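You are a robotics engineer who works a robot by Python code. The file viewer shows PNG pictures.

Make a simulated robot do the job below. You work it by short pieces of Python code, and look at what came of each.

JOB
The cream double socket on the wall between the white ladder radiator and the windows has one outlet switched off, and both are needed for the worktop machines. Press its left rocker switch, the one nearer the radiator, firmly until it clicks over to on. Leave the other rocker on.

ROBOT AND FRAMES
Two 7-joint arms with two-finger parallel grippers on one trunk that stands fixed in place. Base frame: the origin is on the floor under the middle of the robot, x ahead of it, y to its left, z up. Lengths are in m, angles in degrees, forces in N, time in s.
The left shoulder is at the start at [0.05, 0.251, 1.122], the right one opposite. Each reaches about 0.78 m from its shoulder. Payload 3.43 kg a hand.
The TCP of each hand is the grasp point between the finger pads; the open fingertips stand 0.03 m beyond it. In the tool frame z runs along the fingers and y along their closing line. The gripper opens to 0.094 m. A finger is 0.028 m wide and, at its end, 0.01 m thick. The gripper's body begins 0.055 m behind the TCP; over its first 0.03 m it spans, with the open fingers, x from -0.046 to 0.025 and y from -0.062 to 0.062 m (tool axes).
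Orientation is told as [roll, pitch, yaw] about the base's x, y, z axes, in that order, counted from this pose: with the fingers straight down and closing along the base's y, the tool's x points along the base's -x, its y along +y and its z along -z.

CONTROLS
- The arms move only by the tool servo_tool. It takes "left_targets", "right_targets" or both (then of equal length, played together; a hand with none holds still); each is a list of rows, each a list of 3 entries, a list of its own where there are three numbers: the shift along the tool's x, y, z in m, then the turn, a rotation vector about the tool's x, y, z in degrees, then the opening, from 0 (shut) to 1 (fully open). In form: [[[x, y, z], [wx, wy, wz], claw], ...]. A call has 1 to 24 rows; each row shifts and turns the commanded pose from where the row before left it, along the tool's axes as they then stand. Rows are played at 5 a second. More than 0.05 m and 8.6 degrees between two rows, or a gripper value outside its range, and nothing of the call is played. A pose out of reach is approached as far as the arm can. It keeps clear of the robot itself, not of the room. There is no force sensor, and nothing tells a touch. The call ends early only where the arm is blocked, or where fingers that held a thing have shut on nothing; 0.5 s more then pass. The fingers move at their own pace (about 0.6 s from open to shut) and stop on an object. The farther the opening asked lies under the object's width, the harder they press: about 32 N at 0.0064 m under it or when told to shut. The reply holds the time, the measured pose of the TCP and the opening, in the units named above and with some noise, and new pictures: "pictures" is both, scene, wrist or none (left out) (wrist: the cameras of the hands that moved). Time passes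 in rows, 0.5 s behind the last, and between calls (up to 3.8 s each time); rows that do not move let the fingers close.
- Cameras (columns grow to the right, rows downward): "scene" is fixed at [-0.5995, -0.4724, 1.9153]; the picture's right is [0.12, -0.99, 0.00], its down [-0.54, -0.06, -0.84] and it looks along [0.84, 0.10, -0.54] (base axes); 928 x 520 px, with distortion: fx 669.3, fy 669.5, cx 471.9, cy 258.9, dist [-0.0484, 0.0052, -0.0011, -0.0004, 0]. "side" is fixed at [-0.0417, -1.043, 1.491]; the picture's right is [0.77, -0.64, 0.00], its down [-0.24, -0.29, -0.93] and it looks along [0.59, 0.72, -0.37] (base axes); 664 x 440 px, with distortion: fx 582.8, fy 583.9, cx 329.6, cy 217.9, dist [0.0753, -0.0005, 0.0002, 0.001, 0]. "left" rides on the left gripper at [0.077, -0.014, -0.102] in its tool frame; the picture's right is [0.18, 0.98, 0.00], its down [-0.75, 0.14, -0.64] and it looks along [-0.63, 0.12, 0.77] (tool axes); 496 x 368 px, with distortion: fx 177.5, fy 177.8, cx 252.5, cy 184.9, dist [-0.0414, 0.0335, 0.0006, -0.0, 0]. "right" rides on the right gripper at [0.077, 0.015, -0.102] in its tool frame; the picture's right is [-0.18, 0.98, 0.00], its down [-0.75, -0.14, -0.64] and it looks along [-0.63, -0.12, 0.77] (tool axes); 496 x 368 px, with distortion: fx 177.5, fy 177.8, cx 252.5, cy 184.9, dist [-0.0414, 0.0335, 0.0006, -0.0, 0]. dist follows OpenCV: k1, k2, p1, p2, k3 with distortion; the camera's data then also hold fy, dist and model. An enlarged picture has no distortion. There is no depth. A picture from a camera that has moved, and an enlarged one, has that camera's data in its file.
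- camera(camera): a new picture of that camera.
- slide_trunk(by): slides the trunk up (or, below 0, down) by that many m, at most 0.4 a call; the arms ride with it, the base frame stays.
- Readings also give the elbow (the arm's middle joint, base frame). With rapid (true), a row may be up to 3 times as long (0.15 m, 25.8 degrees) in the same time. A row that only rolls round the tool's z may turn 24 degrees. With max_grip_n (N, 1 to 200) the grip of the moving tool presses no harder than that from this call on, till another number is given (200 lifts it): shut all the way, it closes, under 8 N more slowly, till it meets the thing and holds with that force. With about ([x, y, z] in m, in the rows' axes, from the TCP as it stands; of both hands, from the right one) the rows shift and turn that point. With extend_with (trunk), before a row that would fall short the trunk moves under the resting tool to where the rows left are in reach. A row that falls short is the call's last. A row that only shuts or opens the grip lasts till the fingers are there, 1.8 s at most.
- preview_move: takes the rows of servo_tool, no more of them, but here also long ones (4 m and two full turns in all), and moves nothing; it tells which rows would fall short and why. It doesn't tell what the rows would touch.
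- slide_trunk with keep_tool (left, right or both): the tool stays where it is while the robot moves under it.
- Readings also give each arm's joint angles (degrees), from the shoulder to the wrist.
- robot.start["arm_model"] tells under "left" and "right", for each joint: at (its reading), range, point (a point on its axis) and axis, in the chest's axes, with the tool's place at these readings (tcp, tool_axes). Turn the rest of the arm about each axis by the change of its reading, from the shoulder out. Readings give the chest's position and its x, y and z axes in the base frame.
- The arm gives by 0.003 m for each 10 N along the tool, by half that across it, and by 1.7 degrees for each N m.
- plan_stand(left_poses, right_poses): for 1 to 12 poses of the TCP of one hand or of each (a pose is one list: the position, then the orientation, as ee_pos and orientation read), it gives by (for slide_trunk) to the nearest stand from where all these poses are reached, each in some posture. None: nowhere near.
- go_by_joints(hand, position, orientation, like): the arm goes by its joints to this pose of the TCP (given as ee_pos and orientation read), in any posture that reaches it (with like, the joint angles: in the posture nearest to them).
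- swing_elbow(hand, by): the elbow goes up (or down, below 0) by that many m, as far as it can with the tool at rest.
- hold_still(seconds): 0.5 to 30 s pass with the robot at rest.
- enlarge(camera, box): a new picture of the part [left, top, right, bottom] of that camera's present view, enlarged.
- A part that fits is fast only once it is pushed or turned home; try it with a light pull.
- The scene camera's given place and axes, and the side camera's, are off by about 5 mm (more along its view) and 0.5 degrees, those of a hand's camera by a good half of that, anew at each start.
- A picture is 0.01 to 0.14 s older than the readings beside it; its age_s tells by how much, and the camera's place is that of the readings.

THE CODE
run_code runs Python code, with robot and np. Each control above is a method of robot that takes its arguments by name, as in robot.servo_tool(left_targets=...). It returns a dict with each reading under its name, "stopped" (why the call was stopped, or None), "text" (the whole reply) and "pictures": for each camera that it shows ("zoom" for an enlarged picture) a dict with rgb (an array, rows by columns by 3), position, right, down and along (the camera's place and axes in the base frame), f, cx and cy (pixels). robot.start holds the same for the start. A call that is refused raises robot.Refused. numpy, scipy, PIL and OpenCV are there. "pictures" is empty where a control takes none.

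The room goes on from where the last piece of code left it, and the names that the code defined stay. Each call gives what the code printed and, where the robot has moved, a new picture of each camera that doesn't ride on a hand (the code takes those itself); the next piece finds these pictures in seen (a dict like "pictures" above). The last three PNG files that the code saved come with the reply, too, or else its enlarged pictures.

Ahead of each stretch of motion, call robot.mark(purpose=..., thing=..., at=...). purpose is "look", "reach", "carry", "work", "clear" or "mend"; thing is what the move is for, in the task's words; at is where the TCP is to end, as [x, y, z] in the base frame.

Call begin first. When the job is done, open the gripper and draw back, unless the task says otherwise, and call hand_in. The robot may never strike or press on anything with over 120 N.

Request:
begin()

```text
The code runs in /workdir/runs/start0.
time: 0.0
left_ee_pos: [0.3412, -0.003, 1.3309]
left_orientation: [-0.2, 0.0, 0.1]
left_gripper_width: 0.0939
left_joint angles: [153.3, -6.3, -112.3, 46.0, -24.8, 115.2, -125.1]
left_elbow: [0.1897, 0.196, 1.3796]
right_ee_pos: [0.2305, -0.3332, 1.3]
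right_orientation: [0.1, 0.0, 0.1]
right_gripper_width: 0.094
right_joint angles: [17.5, 140.6, 24.1, 97.2, -28.3, 115.2, -154.3]
right_elbow: [-0.0039, -0.4357, 1.3506]
trunk travel left (down, up): [-0.337, 0.094]
chest position: [0.0002, -0.0008, 1.1222]
chest axes: [[1.0, 0.0, 0.0], [0.0, 1.0, 0.0], [0.0, 0.0, 1.0]]
at 0 s; pictures: scene, side
```

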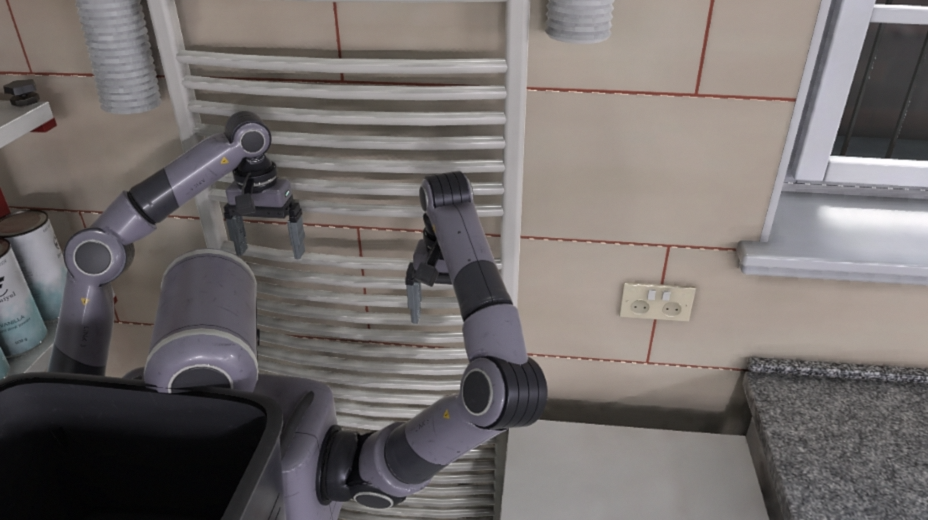

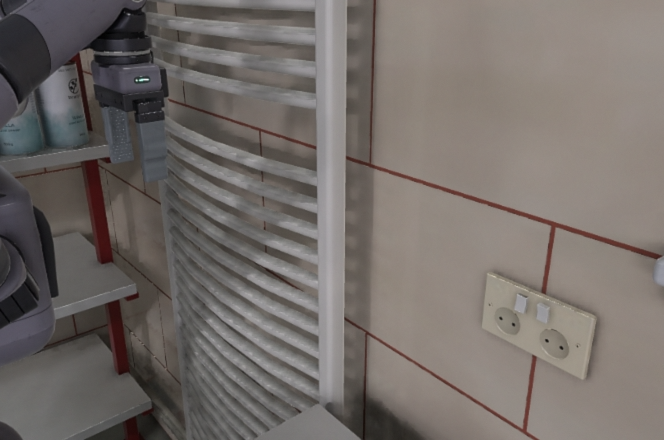

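```python
import cv2
from PIL import Image
print(robot.start.keys())
a=robot.enlarge(camera="scene",box=[608,264,708,339])
b=robot.enlarge(camera="side",box=[470,260,610,390])
for n,r in (("a",a),("b",b)):
    p=r["pictures"]["zoom"]; print({k:(v.shape if k=="rgb" else v) for k,v in p.items()})
    Image.fromarray(p["rgb"]).save(n+".png")
print(robot.start["arm_model"])
print(a["text"])
```

```text
dict_keys(['stopped', 'text', 'time', 'left_ee_pos', 'left_orientation', 'left_gripper_width', 'left_joint angles', 'left_elbow', 'right_ee_pos', 'right_orientation', 'right_gripper_width', 'right_joint angles', 'right_elbow', 'trunk travel left (down, up)', 'chest position', 'chest axes', 'pictures', 'arm_model'])
{'position': array([-0.5995, -0.4724,  1.9153]), 'right': array([ 0.1193, -0.9929,  0.    ]), 'down': array([-0.5354, -0.0644, -0.8421]), 'along': array([ 0.8361,  0.1005, -0.5393]), 'f': 4588.2, 'cx': -819.1, 'cy': -35.3, 'age_s': 0.042, 'rgb': (518, 928, 3)}
{'position': array([-0.0417, -1.043 ,  1.491 ]), 'right': array([ 0.7711, -0.6367,  0.    ]), 'down': array([-0.2375, -0.2876, -0.9278]), 'along': array([ 0.5908,  0.7154, -0.373 ]), 'f': 1996.4, 'cx': -377.3, 'cy': -141.4, 'age_s': 0.049, 'rgb': (441, 664, 3)}
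{'left': {'at': [153.26, -6.35, -112.29, 46.03, -24.76, 115.16, -125.1], 'range': [[-66.0, 170.0], [-23.0, 147.0], [-147.0, 147.0], [2.0, 144.0], [-164.0, 164.0], [-115.0, 115.0], [-172.0, 172.0]], 'point': [[0.05, 0.1867, 0.0], [0.05, 0.2511, 0.0], [0.0899, 0.2413, 0.0792], [0.1889, 0.1998, 0.2589], [0.2394, 0.143, 0.3147], [0.3414, -0.0017, 0.3985], [0.3415, -0.0018, 0.3435]], 'axis': [[0.0, -1.0, 0.0], [-0.893, 0.0, 0.45], [-0.4472, 0.1106, -0.8876], [0.8452, 0.377, -0.3789], [-0.5212, 0.7386, -0.4276], [0.8171, 0.5764, -0.0004], [-0.0013, 0.0025, 1.0]], 'slides': [False, False, False, False, False, False, False], 'tcp': [0.3417, -0.0022, 0.2085], 'tool_axes': [[-1.0, -0.0018, -0.0013], [-0.0018, 1.0, -0.0025], [0.0013, -0.0025, -1.0]]}, 'right': {'at': [17.51, 140.61, 24.14, 97.2, -28.31, 115.16, -154.31], 'range': [[-66.0, 170.0], [-23.0, 147.0], [-147.0, 147.0], [2.0, 144.0], [-164.0, 164.0], [-115.0, 115.0], [-172.0, 172.0]], 'point': [[0.05, -0.1867, 0.0], [0.05, -0.2511, 0.0], [0.0292, -0.3078, 0.0658], [-0.0034, -0.4337, 0.2298], [0.0691, -0.4092, 0.2849], [0.2287, -0.3323, 0.3683], [0.2288, -0.3322, 0.3133]], 'axis': [[0.0, -1.0, 0.0], [-0.9536, 0.0, -0.3009], [-0.2326, -0.6346, 0.737], [-0.5643, 0.7053, 0.4292], [0.815, 0.3931, 0.4257], [-0.4344, 0.9007, 0.0], [0.0005, 0.0003, -1.0]], 'slides': [False, False, False, False, False, False, False], 'tcp': [0.2288, -0.3322, 0.1783], 'tool_axes': [[-1.0, -0.001, -0.0005], [-0.001, 1.0, 0.0003], [0.0005, 0.0003, -1.0]]}}
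6.86 times; it has an f, cx and cy of its own
at 0 s; pictures: a.png, b.png
```

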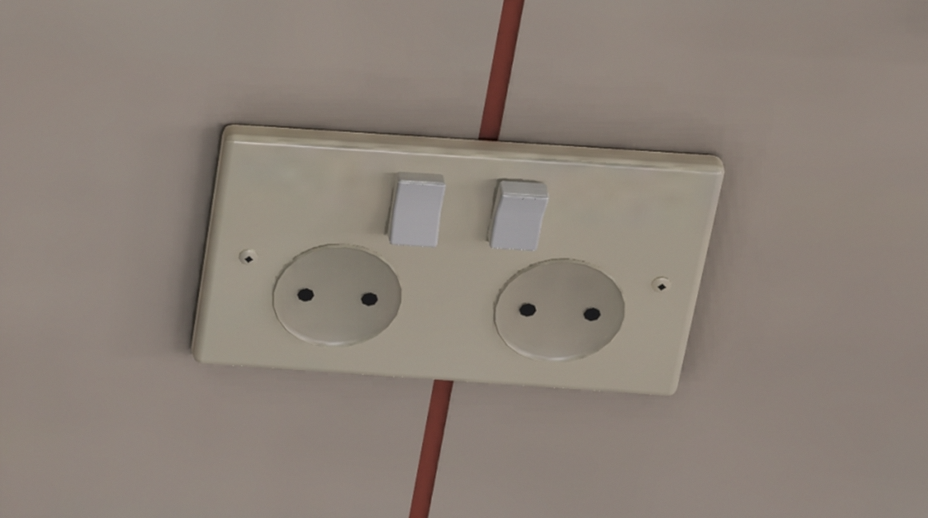

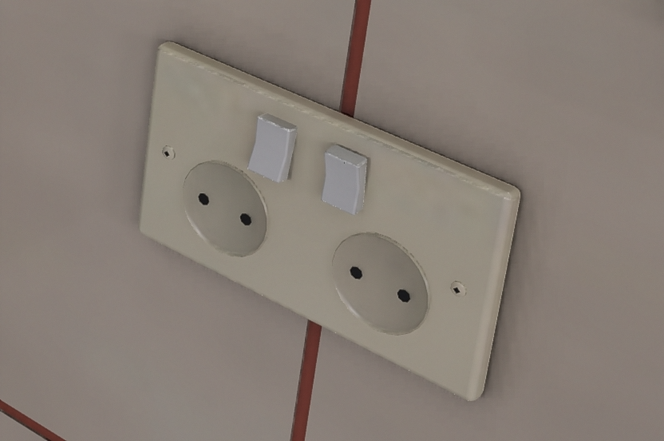

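```python
def ray(p,u,v):
    d=p["along"]+p["right"]*(u-p["cx"])/p["f"]+p["down"]*(v-p["cy"])/p["f"]
    return np.array(p["position"]),d/np.linalg.norm(d)
def tri(rs):
    A=np.zeros((3,3));B=np.zeros(3)
    for o,d in rs:
        M=np.eye(3)-np.outer(d,d);A+=M;B+=M@o
    x=np.linalg.solve(A,B)
    return x,[np.linalg.norm(np.cross(x-o,d)) for o,d in rs]
def proj(p,x):
    q=np.array(x)-p["position"];z=q@p["along"]
    return np.array([p["cx"]+p["f"]*(q@p["right"])/z,p["cy"]+p["f"]*(q@p["down"])/z])
pa=a["pictures"]["zoom"];pb=b["pictures"]["zoom"]
pts={"screwL":((248.5,258.5),(167,153)),"screwR":((661.5,286.5),(457.5,290)),"h1":((305.5,295),(203.5,199)),"h2":((369.5,299),(246,219)),"h3":((527.5,310),(356,273)),"h4":((592,314),(404,295.5)),
"Lr_tl":((399,180),(259,118)),"Lr_tr":((444,182),(291,130)),"Lr_bl":((391,243),(248,167)),"Lr_br":((437,246),(278,182)),"Rr_tl":((500,194),(326,152)),"Rr_tr":((547,198),(360,166))}
np.set_printoptions(precision=4,suppress=True)
P={}
for k,(u,v) in pts.items():
    P[k],e=tri([ray(pa,*u),ray(pb,*v)]);print(k,P[k],np.array(e))
c=robot.enlarge(camera="scene",box=[640,284,680,308])
d=robot.enlarge(camera="side",box=[505,288,561,328])
for n,r in (("c",c),("d",d)):
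    p=r["pictures"]["zoom"]
    Image.fromarray(p["rgb"]).save(n+".png")
r=robot.camera(camera="right");Image.fromarray(r["pictures"]["right"]["rgb"]).save("r.png")
```

```text
screwL [ 0.5471 -0.6585  1.0972] [0.0015 0.0015]
screwR [ 0.545  -0.7791  1.0989] [0.0014 0.0014]
h1 [ 0.5468 -0.6768  1.0855] [0.0016 0.0016]
h2 [ 0.5467 -0.6957  1.0858] [0.0016 0.0016]
h3 [ 0.5457 -0.7421  1.0864] [0.0015 0.0015]
h4 [ 0.5453 -0.7609  1.0869] [0.0015 0.0015]
Lr_tl [ 0.5433 -0.6977  1.1315] [0.001 0.001]
Lr_tr [ 0.5435 -0.7107  1.132 ] [0.0012 0.0012]
Lr_bl [ 0.5397 -0.6978  1.1118] [0.0016 0.0016]
Lr_br [ 0.5389 -0.711   1.1122] [0.0013 0.0013]
Rr_tl [ 0.5407 -0.7267  1.1311] [0.0013 0.0013]
Rr_tr [ 0.5401 -0.7401  1.1315] [0.0015 0.0015]
at 0 s; pictures: c.png, d.png, r.png
```

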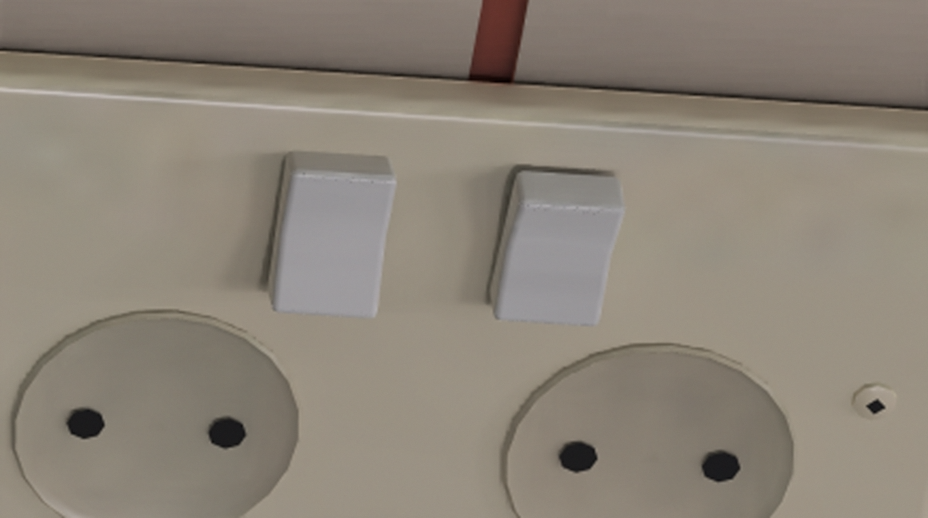

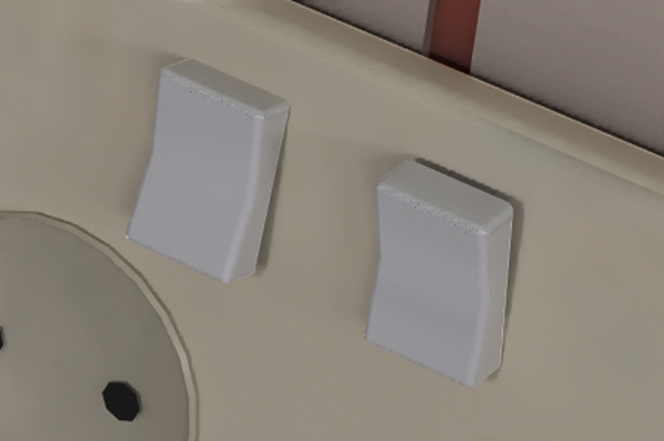

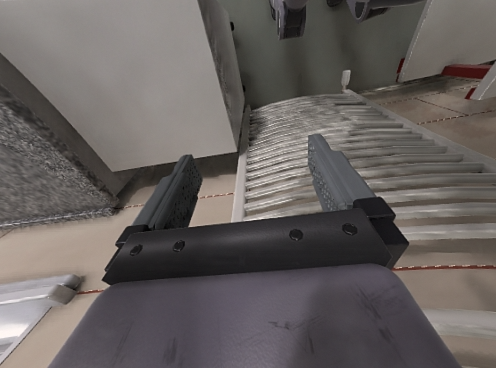

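```python
e=robot.enlarge(camera="side",box=[75,95,210,190])
f=robot.enlarge(camera="scene",box=[195,185,335,265])
g=robot.enlarge(camera="right",box=[110,110,410,260])
for n,r in (("e",e),("f",f),("g",g)):
    p=r["pictures"]["zoom"]
    Image.fromarray(p["rgb"]).save(n+".png")
print({k:v for k,v in robot.start["pictures"]["scene"].items() if k!="rgb"})
```

```text
{'position': array([-0.5995, -0.4724,  1.9153]), 'right': array([ 0.1193, -0.9929,  0.    ]), 'down': array([-0.5354, -0.0644, -0.8421]), 'along': array([ 0.8361,  0.1005, -0.5393]), 'f': 669.3, 'cx': 471.9, 'cy': 258.9, 'fy': 669.5, 'dist': array([-0.0484,  0.0052, -0.0011, -0.0004,  0.    ]), 'model': 'radial', 'age_s': 0.042}
at 0 s; pictures: e.png, f.png, g.png
```

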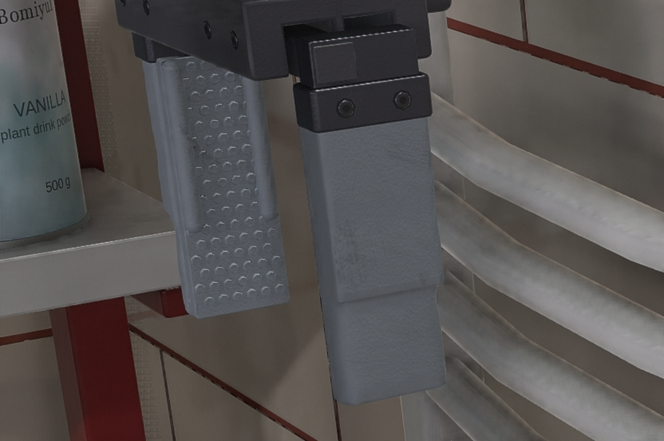

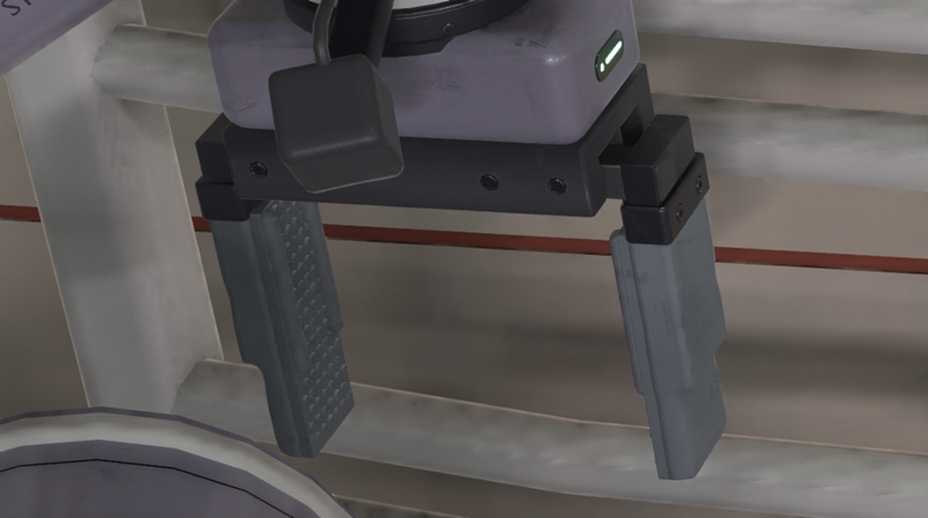

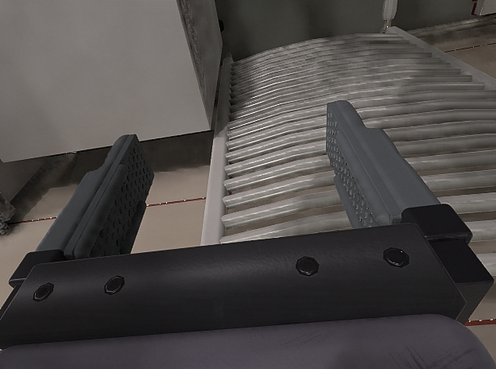

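```python
from scipy.spatial.transform import Rotation as Rot, Slerp
R0=np.diag([-1.,1,-1])
def Rof(o): return Rot.from_euler("xyz",o,degrees=True).as_matrix()@R0
def rayd(p,u,v):
    K=np.array([[p["f"],0,p["cx"]],[0,p["fy"],p["cy"]],[0,0,1]])
    x,y=cv2.undistortPoints(np.array([[[u,v]]],float),K,np.array(p["dist"]))[0,0]
    d=p["along"]+p["right"]*x+p["down"]*y
    return np.array(p["position"]),d/np.linalg.norm(d)
S=robot.start["pictures"]["scene"];D=robot.start["pictures"]["side"]
print("radiator bar at post",tri([rayd(S,503,211),rayd(D,317,101)]))
print("tile joint",tri([rayd(S,668,246),rayd(D,553,225)]))
print("sill corner",tri([rayd(S,742,262),rayd(D,657,272)]))
pc=c["pictures"]["zoom"];pd=d["pictures"]["zoom"]
for k,(u,v) in {"Ltl":((293,170),(162,74)),"Ltr":((395,179),(263,118)),"Lbl":((274,310),(126,236)),"Lbr":((377,317),(225,282)),"Rtl":((522,204),(378,187)),"Rtr":((623,210),(485,232)),"Rbl":((496,318),(366,338)),"Rbr":((599,325),(472,387))}.items():
    P[k],er=tri([ray(pc,*u),ray(pd,*v)]);print(k,P[k],np.array(er))
def rows_for(p0,Ra,poses):
    rows=[];p=np.array(p0);R=Ra
    for q,Rq,g in poses:
        rows.append([(R.T@(q-p)).tolist(),Rot.from_matrix(R.T@Rq).as_rotvec(degrees=True).tolist(),float(g)]);p=q;R=Rq
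    return rows
p0=np.array(robot.start["right_ee_pos"]);Ra=Rof(robot.start["right_orientation"])
Rp=Rof([0,-70,0]); edge=np.array([-0.013,0,0.03])
tgt=np.array([0.5405,-0.7035,1.1155])
pcon=tgt-Rp@edge
pre=pcon-Rp[:,2]*0.07
print(pcon,pre)
N=16;sl=Slerp([0,1],Rot.from_matrix([Ra,Rp]));poses=[]
ctrl=pre-Rp[:,2]*0.10+np.array([0,0.05,0])
for i in range(1,N+1):
    t=i/N;s=t*t*(3-2*t)
    poses.append(((1-s)**2*p0+2*s*(1-s)*ctrl+s*s*pre,sl(s).as_matrix(),max(0,1-i/10)))
rows=rows_for(p0,Ra,poses)
print([round(np.linalg.norm(r[0]),3) for r in rows],max(np.linalg.norm(r[1]) for r in rows))
print(np.array([q[0] for q in poses]))
print(robot.preview_move(right_targets=rows)["text"])
print(robot.preview_move(right_targets=rows_for(p0,Ra,poses+[(pcon+[0.01,0,0],Rp,0)]))["text"])
```

```text
radiator bar at post (array([ 0.4648, -0.4013,  1.337 ]), [np.float64(0.0009767855180013332), np.float64(0.0009767855180016476)])
tile joint (array([ 0.5574, -0.7224,  1.2292]), [np.float64(0.00030987757974265857), np.float64(0.00030987757974255725)])
sill corner (array([ 0.5074, -0.8538,  1.2358]), [np.float64(0.002115351982436634), np.float64(0.0021153519824367497)])
Ltl [ 0.5428 -0.6976  1.1317] [0.001 0.001]
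Ltr [ 0.5422 -0.7109  1.132 ] [0.0012 0.0012]
Lbl [ 0.5395 -0.6977  1.1116] [0.0014 0.0014]
Lbr [ 0.5387 -0.711   1.1121] [0.0014 0.0014]
Rtl [ 0.5392 -0.7272  1.1315] [0.0013 0.0013]
Rtr [ 0.539  -0.7402  1.1318] [0.0013 0.0013]
Rbl [ 0.5416 -0.7271  1.1113] [0.0014 0.0014]
Rbr [ 0.541  -0.7404  1.1117] [0.0014 0.0014]
[ 0.5079 -0.7035  1.1135] [ 0.4421 -0.7035  1.1375]
[np.float64(0.008), np.float64(0.023), np.float64(0.034), np.float64(0.042), np.float64(0.047), np.float64(0.049), np.float64(0.048), np.float64(0.045), np.float64(0.04), np.float64(0.035), np.float64(0.029), np.float64(0.023), np.float64(0.017), np.float64(0.012), np.float64(0.007), np.float64(0.003)] 6.528340074243529
[[ 0.2331 -0.3404  1.2971]
 [ 0.2406 -0.3602  1.2891]
 [ 0.252  -0.39    1.2771]
 [ 0.2667 -0.4267  1.2622]
 [ 0.2838 -0.4672  1.2455]
 [ 0.3026 -0.5088  1.2282]
 [ 0.3223 -0.549   1.2112]
 [ 0.3422 -0.5859  1.1952]
 [ 0.3617 -0.6181  1.1809]
 [ 0.3803 -0.6448  1.1686]
 [ 0.3972 -0.6658  1.1584]
 [ 0.4121 -0.6813  1.1505]
 [ 0.4245 -0.692   1.1446]
 [ 0.434  -0.6987  1.1406]
 [ 0.44   -0.7023  1.1383]
 [ 0.4421 -0.7035  1.1375]]
right hand would fall short: row 7, 8, 9, 10, 11, 12, 13, 14 (row 7: joint 6, 7 at its end (1 is at the shoulder); short by 0.02 m and 3.0 degrees; another posture of the arm reaches the last pose; with extend_with the robot looks for a place from which the rows are in reach)
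right hand would fall short: row 7, 8, 9, 10, 11, 12, 13, 14, 15, 16, 17 (row 7: joint 6, 7 at its end (1 is at the shoulder); short by 0.02 m and 3.0 degrees; another posture of the arm reaches the last pose; with extend_with the robot looks for a place from which the rows are in reach)
at 0 s; pictures: scene, side
```

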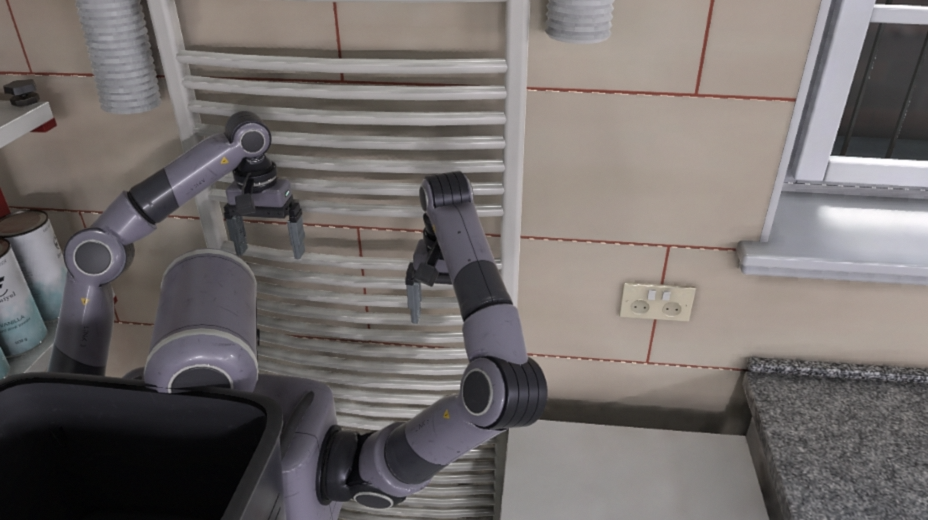

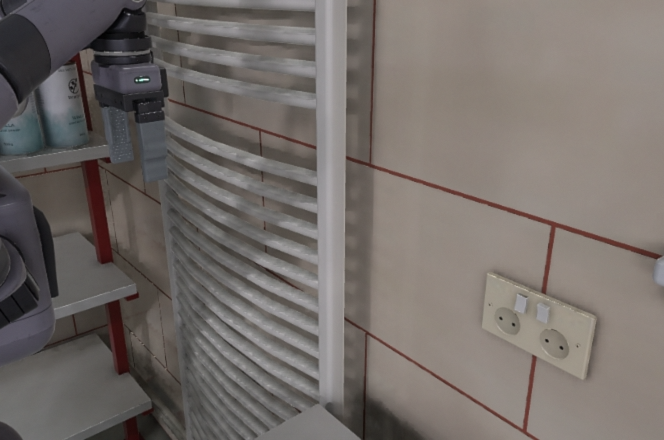

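```python
from scipy.optimize import least_squares
M=robot.start["arm_model"]["right"];chest=np.array(robot.start["chest position"])
q0=np.array(M["at"]);lim=np.array(M["range"])
def fk(q,full=False):
    R=np.eye(3);t=np.zeros(3);ps=[]
    for i in range(7):
        ax=np.array(M["axis"][i]);ax=ax/np.linalg.norm(ax);pt=np.array(M["point"][i])
        ps.append(R@pt+t+chest)
        Ri=Rot.from_rotvec(ax*np.radians(q[i]-q0[i])).as_matrix()
        t=t+R@(pt-Ri@pt);R=R@Ri
    p=R@np.array(M["tcp"])+t+chest;Rt=R@np.array(M["tool_axes"]).T
    return (p,Rt,np.array(ps)) if full else (p,Rt)
def ik(p,R,qs):
    def res(q):
        pp,RR=fk(q)
        return np.r_[(pp-p)*100,Rot.from_matrix(RR.T@R).as_rotvec()*20,(q-qs)*0.003,(q-lim.mean(1))*0.0005]
    s=least_squares(res,np.clip(qs,lim[:,0]+.01,lim[:,1]-.01),bounds=(lim[:,0],lim[:,1]))
    return s.x,np.linalg.norm(s.fun[:6])
def path(pre,Rp,N=18):
    sl=Slerp([0,1],Rot.from_matrix([Ra,Rp]));poses=[]
    ctrl=pre-Rp[:,2]*0.10+np.array([0,0.05,0])
    for i in range(1,N+1):
        t=i/N;s=0.6*t*t*(3-2*t)+0.4*t
        poses.append(((1-s)**2*p0+2*s*(1-s)*ctrl+s*s*pre,sl(s).as_matrix(),max(0,1-i/10)))
    return poses
for yaw in (0,-20):
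  for roll in (0,45,90,135,179,-45,-90):
    Rq=Rof([0,-70,yaw])@Rot.from_euler("z",roll,degrees=True).as_matrix()
    pr=tgt-Rq[:,2]*0.10
    ps=path(pr,Rq,22)+[(tgt-Rq[:,2]*0.02,Rq,0)]
    q=q0.copy();mx=0
    for p,R,g in ps:
        q,er=ik(p,R,q);mx=max(mx,er)
    print(yaw,roll,"toolx",Rq[:,0],q.round(0),round(mx,2),fk(q,True)[2][3])
    print("   ",robot.preview_move(right_targets=rows_for(p0,Ra,ps))["text"][:200])
```

```text
0 0 toolx [-0.342   0.     -0.9397] [   1.  100.   -3.   77.  -90.   17. -172.] 6.64 [ 0.0694 -0.5456  1.1707]
    right hand would fall short: row 9, 10, 11, 12, 13, 14, 15, 16, 17, 18, 19, 20, 21, 22, 23 (row 9: joint 6, 7 at its end (1 is at the shoulder); short by 0.007 m and 1.0 degrees; another posture of th
0 45 toolx [-0.2418  0.7071 -0.6645] [  49.   72.   -8.   55.  -88.   56. -172.] 0.42 [ 0.1332 -0.5348  1.0768]
    right hand would fall short: row 23 (row 23: joint 7 at its end (1 is at the shoulder); short by 0.018 m and 0.0 degrees; another posture of the arm reaches the last pose; with extend_with the robot l
0 90 toolx [-0.  1. -0.] [  66.   80.  -42.   53.  -68.   48. -132.] 0.0 [ 0.1165 -0.5425  1.1094]
    every row is in reach
0 135 toolx [0.2418 0.7071 0.6645] [ 64.  79. -39.  53. -69.  49. -87.] 0.0 [ 0.1174 -0.5422  1.1072]
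    every row is in reach
0 179 toolx [0.342  0.0175 0.9395] [ 64.  79. -37.  53. -70.  49. -43.] 0.01 [ 0.1178 -0.542   1.1062]
    every row is in reach
0 -45 toolx [-0.2418 -0.7071 -0.6645] [ -26.  118.  -11.   53. -152.  -37. -129.] 8.5 [ 0.128  -0.5169  1.2349]
    right hand would fall short: row 7, 8, 9, 10, 11, 12, 13, 14, 15, 16, 17, 18, 19, 20, 21, 22, 23 (row 7: joint 6, 7 at its end (1 is at the shoulder); short by 0.02 m and 3.0 degrees; another posture 
0 -90 toolx [-0. -1. -0.] [ -26.  117.   -8.   53. -157.  -37. -172.] 9.89 [ 0.1249 -0.5196  1.2307]
    right hand would fall short: row 5, 6, 7, 8, 9, 10, 11, 12, 13, 14, 15, 16, 17, 18, 19, 20, 21, 22, 23 (row 5: joint 6, 7 at its end (1 is at the shoulder); short by 0.004 m and 1.0 degrees; another p
-20 0 toolx [-0.3214  0.117  -0.9397] [  55.   85.  -38.   73. -107.   36. -171.] 0.0 [ 0.0904 -0.5474  1.1134]
    every row is in reach
-20 45 toolx [ 0.0146  0.7472 -0.6645] [  55.   85.  -38.   73. -107.   36. -126.] 0.0 [ 0.0905 -0.5474  1.113 ]
    every row is in reach
-20 90 toolx [ 0.342   0.9397 -0.    ] [  51.   85.  -33.   73. -107.   36.  -81.] 0.0 [ 0.0913 -0.5472  1.1105]
    every row is in reach
-20 135 toolx [0.4691 0.5817 0.6645] [-26. 137. -31.  73. -91. -20.  18.] 0.02 [ 0.1562 -0.4628  1.3047]
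    every row is in reach
-20 179 toolx [ 0.3273 -0.1006  0.9395] [ -64.  147.  -36.   22. -164.  -34. -172.] 17.79 [ 0.2762 -0.424   1.2132]
    right hand would fall short: row 4, 5, 6, 7, 8, 9, 10, 11, 12, 13, 14, 15, 16, 17, 18, 19, 20, 21, 22, 23 (row 4: joint 6, 7 at its end (1 is at the shoulder); short by 0.018 m and 5.0 degrees; anothe
-20 -45 toolx [-0.4691 -0.5817 -0.6645] [ -17.  125.  -19.   73. -133.   -6. -138.] 3.8 [ 0.1149 -0.5009  1.2733]
    right hand would fall short: row 9, 10, 11, 12, 13, 14, 15, 16, 17, 18, 19, 20, 21, 22, 23 (row 9: joint 6, 7 at its end (1 is at the shoulder); short by 0.013 m and 2.0 degrees; another posture of th
-20 -90 toolx [-0.342  -0.9397 -0.    ] [ -15.  122.  -17.   73. -163.   -5. -157.] 7.02 [ 0.1083 -0.5076  1.2645]
    right hand would fall short: row 7, 8, 9, 10, 11, 12, 13, 14, 15, 16, 17, 18, 19, 20, 21, 22, 23 (row 7: joint 6, 7 at its end (1 is at the shoulder); short by 0.025 m and 4.0 degrees; another posture
at 0 s; pictures: scene, side
```

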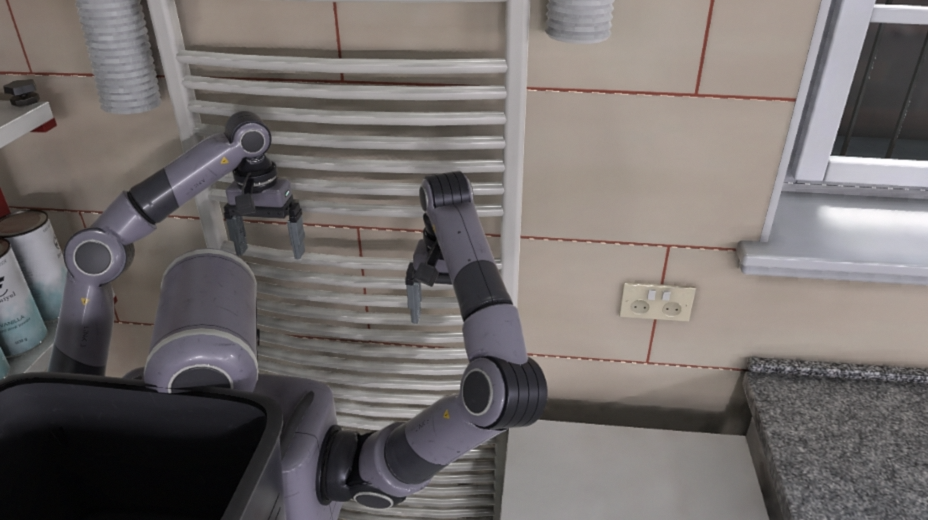

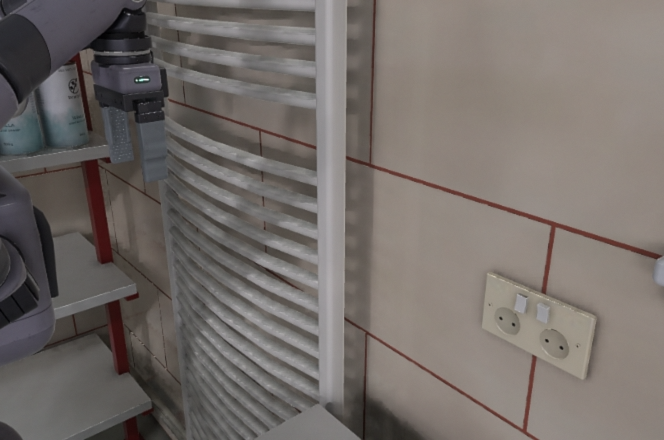

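```python
Rp=Rof([0,-70,0])@Rot.from_euler("z",90,degrees=True).as_matrix()
edge=np.array([0,0.008,0.03])
tgt=np.array([0.5405,-0.7015,1.1155])
pcon=tgt-Rp@edge
pre=pcon-np.array([0.06,0,-0.008])
poses=path(pre,Rp,18)
rows=rows_for(p0,Ra,poses)
print(pre,max(np.linalg.norm(r[0]) for r in rows),max(np.linalg.norm(r[1]) for r in rows))
pv=robot.preview_move(right_targets=rows)["text"];print(pv)
if "every row is in reach" in pv:
    robot.mark(purpose="reach",thing="left rocker switch of the cream double socket",at=pre.tolist())
    r1=robot.servo_tool(right_targets=rows,pictures="both");print(r1["text"])
    cur=pre.copy()
    w=r1["pictures"]["right"];Image.fromarray(w["rgb"]).resize((992,736),Image.LANCZOS).save("w.png")
    print(proj(w,tgt))
```

```text
[ 0.4496 -0.7015  1.1262] 0.03846423719137668 7.866277792415461
every row is in reach
time: 4.0
left_ee_pos: [0.3411, -0.0029, 1.3309]
left_orientation: [-0.2, 0.0, 0.1]
left_gripper_width: 0.0939
left_joint angles: [153.2, -6.4, -112.3, 45.9, -24.8, 115.2, -125.1]
left_elbow: [0.188, 0.2007, 1.3827]
right_ee_pos: [0.4475, -0.7013, 1.1267]
right_orientation: [70.2, -0.1, -89.9]
right_gripper_width: 0.0002
right_joint angles: [59.1, 99.4, -52.3, 69.2, -43.4, 39.7, -137.7]
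right_elbow: [0.0287, -0.5451, 1.148]
right joints allow a turn about the tool's z of: [360.0, -30.0]
trunk travel left (down, up): [-0.337, 0.094]
chest position: [0.0002, -0.0008, 1.1219]
chest axes: [[1.0, 0.0, 0.0], [0.0, 1.0, 0.0], [0.0, 0.0, 1.0]]
[271.0776 125.1254]
at 4 s; pictures: scene, side, w.png
```

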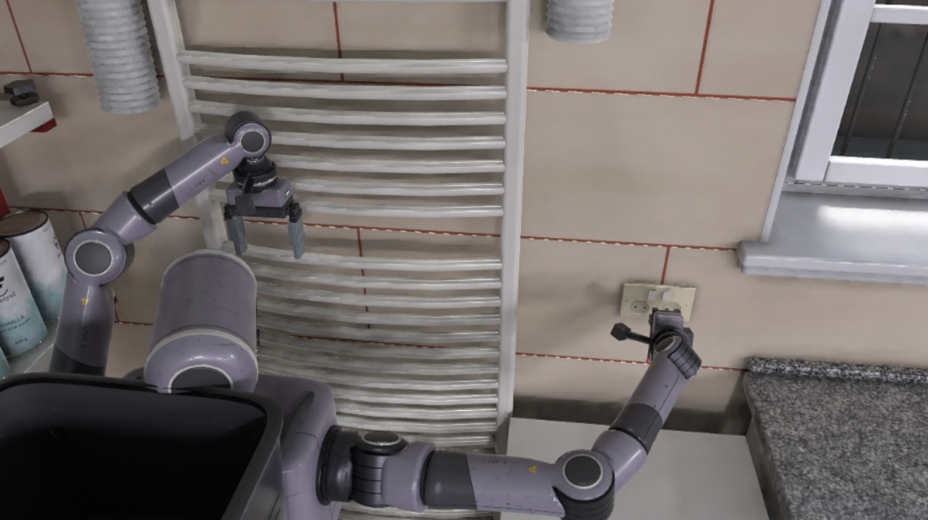

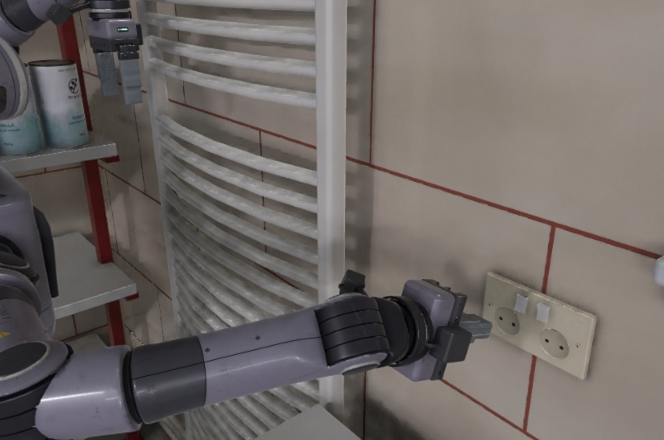

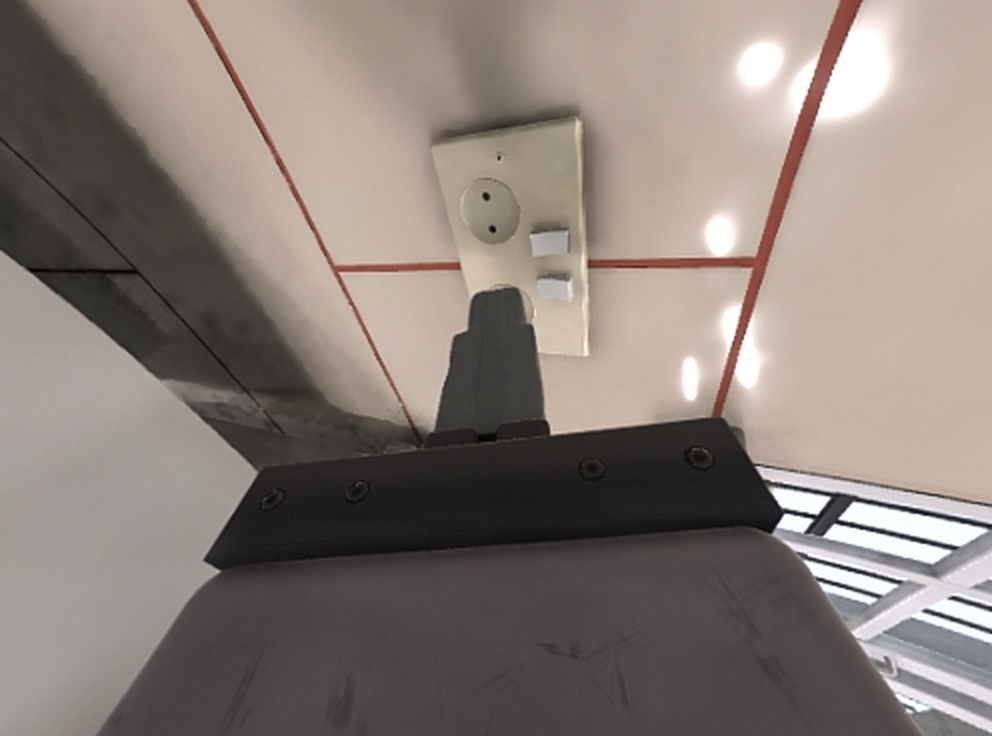

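```python
z1=robot.enlarge(camera="right",box=[200,65,332,175])
z2=robot.enlarge(camera="side",box=[450,275,570,355])
pz1=z1["pictures"]["zoom"];pz2=z2["pictures"]["zoom"]
print({k:v for k,v in pz1.items() if k!="rgb"})
pm=np.array(r1["right_ee_pos"]);Rm=Rof(r1["right_orientation"])
def overlay(p,name,pm,Rm,s=2,draw=True):
    im=cv2.resize(p["rgb"],None,fx=s,fy=s,interpolation=cv2.INTER_CUBIC)
    for k in ("screwL","h1","h2","Ltl","Ltr","Lbl","Lbr","Rtl","Rtr","Rbl","Rbr"):
        u=(proj(p,P[k])+.5)*s-.5;print(k,u.round(1),end="; ")
        if draw: cv2.circle(im,tuple(int(round(x)) for x in u),2,(255,0,0),-1)
    for x in (-.014,.014):
        for y in (-.01,0,.01):
            u=(proj(p,pm+Rm@[x,y,.03])+.5)*s-.5;print((x,y),u.round(1),end="; ")
            if draw: cv2.circle(im,tuple(int(round(x)) for x in u),2,(0,255,0),-1)
    print()
    Image.fromarray(im).save(name)
overlay(pz1,"z1.png",pm,Rm);overlay(pz2,"z2.png",pm,Rm)
```

```text
{'position': array([ 0.3574, -0.6241,  1.1744]), 'right': array([ 0.3329, -0.1811,  0.9254]), 'down': array([-0.6507, -0.7544,  0.0865]), 'along': array([ 0.6825, -0.631 , -0.3689]), 'f': 586.7, 'cx': 202.5, 'cy': 401.3, 'age_s': 0.029}
screwL [392.3 122.3]; h1 [347.4 255.3]; h2 [371.6 367.9]; Ltl [626.5 375. ]; Ltr [632.1 454.1]; Lbl [501.2 389. ]; Lbr [513.  466.8]; Rtl [631.6 549.5]; Rtr [637.5 614.1]; Rbl [523.9 542. ]; Rbr [533.4 606.8]; (-0.014, -0.01) [351.2 716.8]; (-0.014, 0) [423.  705.8]; (-0.014, 0.01) [496.  694.7]; (0.014, -0.01) [302.4 533.2]; (0.014, 0) [382.8 519.3]; (0.014, 0.01) [464.6 505.2]; 
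screwL [444.9 341. ]; h1 [562.6 490.1]; h2 [699.7 555.1]; Ltl [741.5 223.9]; Ltr [841.8 269.1]; Lbl [703.9 389.1]; Lbr [802.9 435. ]; Rtl [956.2 339.1]; Rtr [1062.9  384.7]; Rbl [943.6 491.4]; Rbr [1049.6  540.4]; (-0.014, -0.01) [469.4 701.9]; (-0.014, 0) [498.  614.3]; (-0.014, 0.01) [526.6 526.3]; (0.014, -0.01) [254.4 590.6]; (0.014, 0) [281.7 505.2]; (0.014, 0.01) [309.  419.5];
at 4 s; pictures: z1.png, z2.png
```

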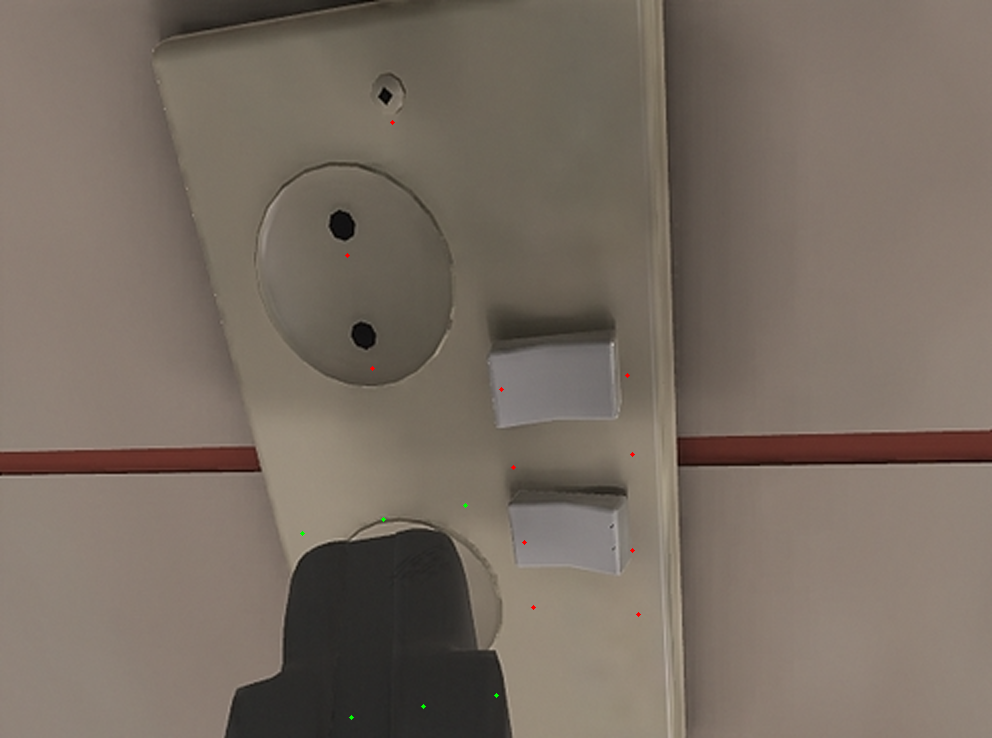

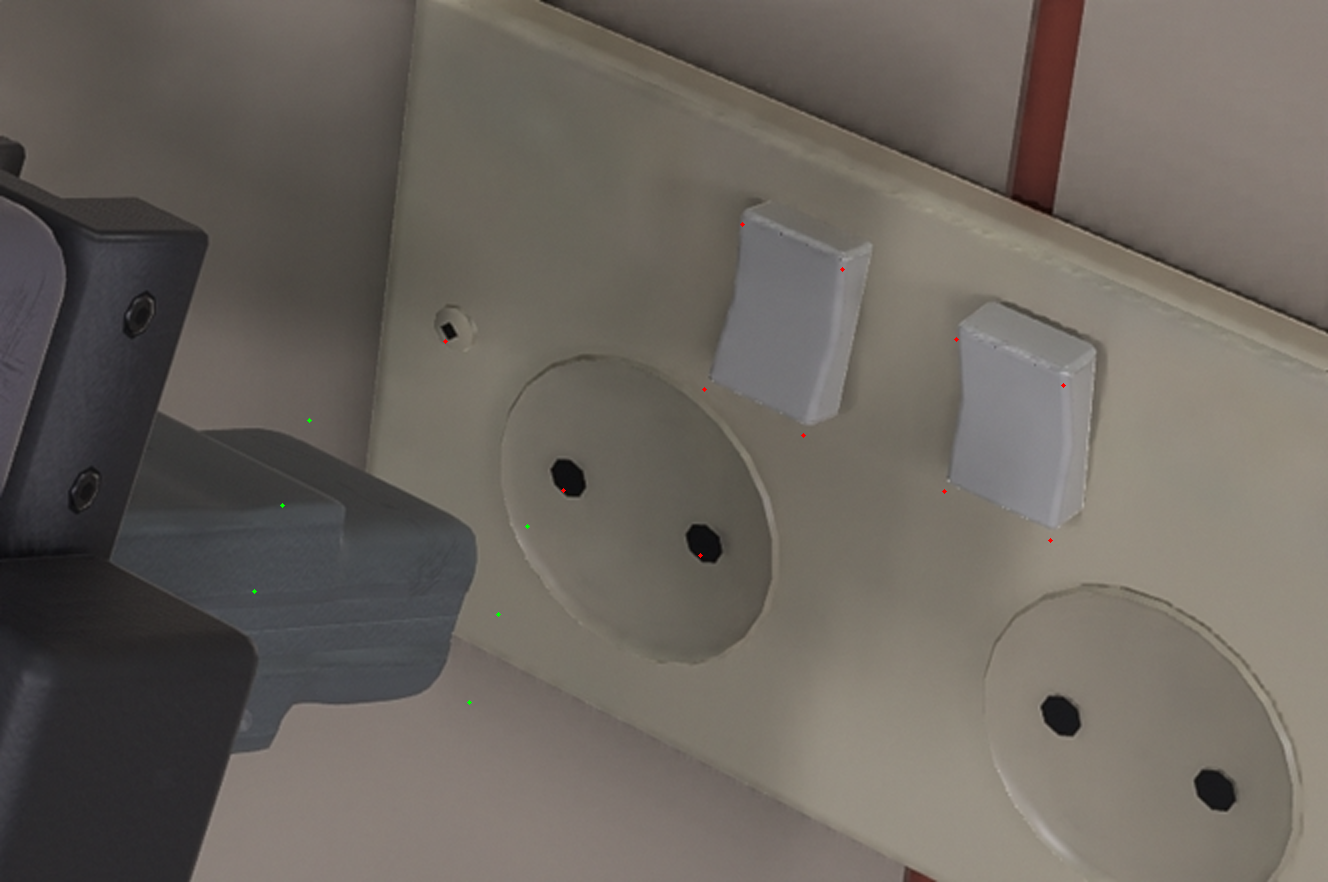

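```python
pe=e["pictures"]["zoom"];pf=f["pictures"]["zoom"];pg=g_pic=None
h=lambda u,v:((u+.5)/2-.5,(v+.5)/2-.5)
obs=[]
for k in ("screwL","screwR","h1","h2","h3","h4"):
    obs+= [(k,"scene",pa,pts[k][0]),(k,"side",pb,pts[k][1])]
for k,(u,v) in {"Ltl":((293,170),(162,74)),"Ltr":((395,179),(263,118)),"Lbl":((274,310),(126,236)),"Lbr":((377,317),(225,282)),"Rtl":((522,204),(378,187)),"Rtr":((623,210),(485,232)),"Rbl":((496,318),(366,338)),"Rbr":((599,325),(472,387))}.items():
    obs+=[(k,"scene",pc,u),(k,"side",pd,v)]
for k,u in {"screwL":(385,96),"h1":(342,225),"h2":(363.5,335),"Ltl":(611,341),"Ltr":(617,418),"Lbl":(489,354),"Lbr":(498,428),"Rtl":(614,509),"Rtr":(619,574),"Rbl":(510,503),"Rbr":(518,567)}.items():
    obs.append((k,"hand",pz1,h(*u)))
names=sorted({o[0] for o in obs})
pL=np.array(robot.start["left_ee_pos"]);RL=Rof(robot.start["left_orientation"])
rr=robot.camera(camera="right");print(rr["text"])
pm=pz1["position"]-Rm@[0.077,0.015,-0.102];print(pm)
pm=np.array(r1["right_ee_pos"])
def cam(p,d,hand=False):
    R=Rot.from_rotvec(d[3:]).as_matrix();q=dict(p);q["position"]=p["position"]+d[:3]
    for k in ("right","down","along"): q[k]=R@p[k]
    return q
def res(x):
    D_={"scene":x[0:6],"side":x[6:12],"hand":x[12:18]};hw=x[18];L=x[19]
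    X=dict(zip(names,x[20:].reshape(-1,3)));r=[]
    def add(cn,p,pt,u,sig):
        q=cam(p,D_[cn]);r.extend((proj(q,pt)-u)/p["f"]*np.linalg.norm(pt-p["position"])/sig)
    add("hand",pz1,pm+Rm@[hw,0,L],h(386,536),0.0005)
    add("side",pz2,pm+Rm@[-hw,0,L],h(458,610),0.0006)
    add("side",pe,p0+Ra@[-hw,0.047,L],(289,302),0.001)
    add("side",pe,p0+Ra@[hw,0.047,L],(196,318),0.001)
    add("scene",pf,pL+RL@[hw,0.047,L],(316,457),0.0012)
    add("scene",pf,pL+RL@[-hw,0.047,L],(354,404),0.0012)
    add("scene",pf,pL+RL@[hw,-0.047,L],(659,478),0.0012)
    for k,cn,p,u in obs: add(cn,p,X[k],u,0.00015 if k[0] in "sh" else 0.0004)
    for cn,s in (("scene",1),("side",1),("hand",.6)):
        r.extend(D_[cn][:3]/(0.005*s));r.extend(D_[cn][3:]/(np.radians(.5)*s))
    r+=[(hw-0.013)/0.001,(L-0.03)/0.001,(X["screwL"][2]-X["screwR"][2])/0.0002,(X["h1"][2]-X["h4"][2])/0.0002]
    return np.array(r)
x0=np.r_[np.zeros(18),0.013,0.03,np.concatenate([P[k] for k in names])]
s=least_squares(res,x0,x_scale=0.001);cov=np.linalg.inv(s.jac.T@s.jac);sd=np.sqrt(np.diag(cov))
print(s.cost,s.x[:20],s.fun[:14].round(1))
X=dict(zip(names,s.x[20:].reshape(-1,3)))
for k,v in zip(names,sd[20:].reshape(-1,3)): print(k,X[k],v)
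```

```text
taken
[ 0.4484 -0.701   1.1259]
4.943538866014306 [ 0.0029  0.0012 -0.001   0.0047 -0.0031 -0.0006  0.0004 -0.0028  0.003
  0.0013  0.0038 -0.0034  0.0002  0.0014 -0.0002 -0.0014 -0.0016  0.0012
  0.0134  0.03  ] [-0.4  0.   0.2 -0.4 -0.5 -0.4  0.3  0.   0.3  0.   0.7  0.3 -0.9 -0.3]
Lbl [ 0.5524 -0.6949  1.1061] [0.0014 0.0005 0.0008]
Lbr [ 0.5521 -0.7083  1.1062] [0.0014 0.0005 0.0008]
Ltl [ 0.5555 -0.695   1.1267] [0.0014 0.0005 0.0008]
Ltr [ 0.5551 -0.7084  1.1269] [0.0014 0.0005 0.0008]
Rbl [ 0.5551 -0.7246  1.1053] [0.0015 0.0006 0.0008]
Rbr [ 0.5546 -0.7381  1.1055] [0.0015 0.0006 0.0008]
Rtl [ 0.5526 -0.7247  1.1259] [0.0014 0.0006 0.0008]
Rtr [ 0.5524 -0.7379  1.1261] [0.0015 0.0006 0.0008]
h1 [ 0.5597 -0.6737  1.0799] [0.0014 0.0005 0.0008]
h2 [ 0.5598 -0.6928  1.0799] [0.0014 0.0005 0.0008]
h3 [ 0.5595 -0.7397  1.0798] [0.0015 0.0006 0.0009]
h4 [ 0.5595 -0.7587  1.0799] [0.0016 0.0006 0.0008]
screwL [ 0.5598 -0.6553  1.092 ] [0.0014 0.0005 0.0008]
screwR [ 0.5594 -0.7773  1.0919] [0.0016 0.0006 0.0008]
at 4 s; pictures: none, as the robot has not moved
```

```python
wc=r1["pictures"]["right"]
Cm=lambda p:np.c_[p["right"],p["down"],p["along"]]
Rtc=Rof(r1["right_orientation"]).T@Cm(wc);ttc=Rof(r1["right_orientation"]).T@(wc["position"]-np.array(r1["right_ee_pos"]))
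print(ttc)
def tool_from(p):
    R=Rot.from_matrix(Cm(p)@Rtc.T).as_matrix();return p["position"]-R@ttc,R
pm,Rm=tool_from(pz1);print(pm,Rot.from_matrix(Rm@Rp.T).as_rotvec(degrees=True))
s=least_squares(res,x0,x_scale=0.001);X=dict(zip(names,s.x[20:].reshape(-1,3)));print(s.cost,X["Lbl"],X["Lbr"],X["Ltl"])
low=(X["Lbl"]+X["Lbr"])/2
tgt=low+[0.0008,0.002,0.0035]
edge=np.array([0,0.007,0.03])
near=tgt-Rp@edge-[0.012,0,0]
poses=[(cur+(near-cur)*k,Rp,0) for k in (0.2,0.5,0.75,0.92,1)]
robot.mark(purpose="reach",thing="left rocker switch of the cream double socket",at=near.tolist())
r2=robot.servo_tool(right_targets=rows_for(cur,Rp,poses),pictures="none");cur=near.copy();print(near,r2["text"])
z3=robot.enlarge(camera="right",box=[190,45,322,175]);z4=robot.enlarge(camera="side",box=[470,275,570,345])
pz3=z3["pictures"]["zoom"];pz4=z4["pictures"]["zoom"]
pm2,Rm2=tool_from(pz3);print(pm2)
P0=dict(P);P.update(X)
overlay(cam(pz3,s.x[12:18]),"z3.png",pm2,Rm2);overlay(cam(pz4,s.x[6:12]),"z4.png",pm2,Rm2)
```

```text
[ 0.0773  0.0145 -0.1008]
[ 0.4475 -0.7013  1.1267] [-0.0998 -0.2001  0.1002]
4.943538866014724 [ 0.5524 -0.6949  1.1061] [ 0.5521 -0.7083  1.1062] [ 0.5555 -0.695   1.1267]
[ 0.5105 -0.6996  1.1133] time: 5.3
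left_ee_pos: [0.3412, -0.0029, 1.3309]
left_orientation: [-0.2, 0.0, 0.1]
left_gripper_width: 0.0939
left_joint angles: [153.3, -6.4, -112.3, 45.9, -24.8, 115.2, -125.1]
left_elbow: [0.188, 0.2007, 1.3827]
right_ee_pos: [0.5072, -0.6992, 1.114]
right_orientation: [70.1, -0.1, -89.8]
right_gripper_width: 0.0002
right_joint angles: [61.4, 84.8, -43.9, 58.3, -60.5, 44.0, -132.9]
right_elbow: [0.0929, -0.5461, 1.1122]
right joints allow a turn about the tool's z of: [300.0, -40.0]
trunk travel left (down, up): [-0.337, 0.094]
chest position: [0.0002, -0.0008, 1.1219]
chest axes: [[1.0, 0.0, -0.0001], [0.0, 1.0, 0.0], [0.0001, 0.0, 1.0]]
[ 0.5088 -0.6993  1.1127]
screwL [406.4 299.4]; h1 [364.7 429.9]; h2 [392.6 538.7]; Ltl [657.4 562. ]; Ltr [663.2 638. ]; Lbl [524.7 571. ]; Lbr [536.6 643.7]; Rtl [660.6 727.3]; Rtr [666.4 787.5]; Rbl [549.9 711.7]; Rbr [559.8 771.3]; (-0.014, -0.01) [430.8 728.7]; (-0.014, 0) [491.4 719.5]; (-0.014, 0.01) [552.8 710.2]; (0.014, -0.01) [390.1 575. ]; (0.014, 0) [457.9 563.4]; (0.014, 0.01) [526.7 551.7]; 
screwL [295.  377.5]; h1 [429.7 546.3]; h2 [586.7 621.4]; Ltl [632.9 244.3]; Ltr [747.4 295.4]; Lbl [590.8 432.6]; Lbr [704.7 486.1]; Rtl [879.1 376.5]; Rtr [1000.8  429.2]; Rbl [865.3 549.5]; Rbr [986.5 606.2]; (-0.014, -0.01) [624.4 684.9]; (-0.014, 0) [655.4 590.9]; (-0.014, 0.01) [686.6 496.5]; (0.014, -0.01) [384.4 568.9]; (0.014, 0) [414.2 477.2]; (0.014, 0.01) [444.1 385. ];
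at 5 s; pictures: scene, side, z3.png, z4.png
```

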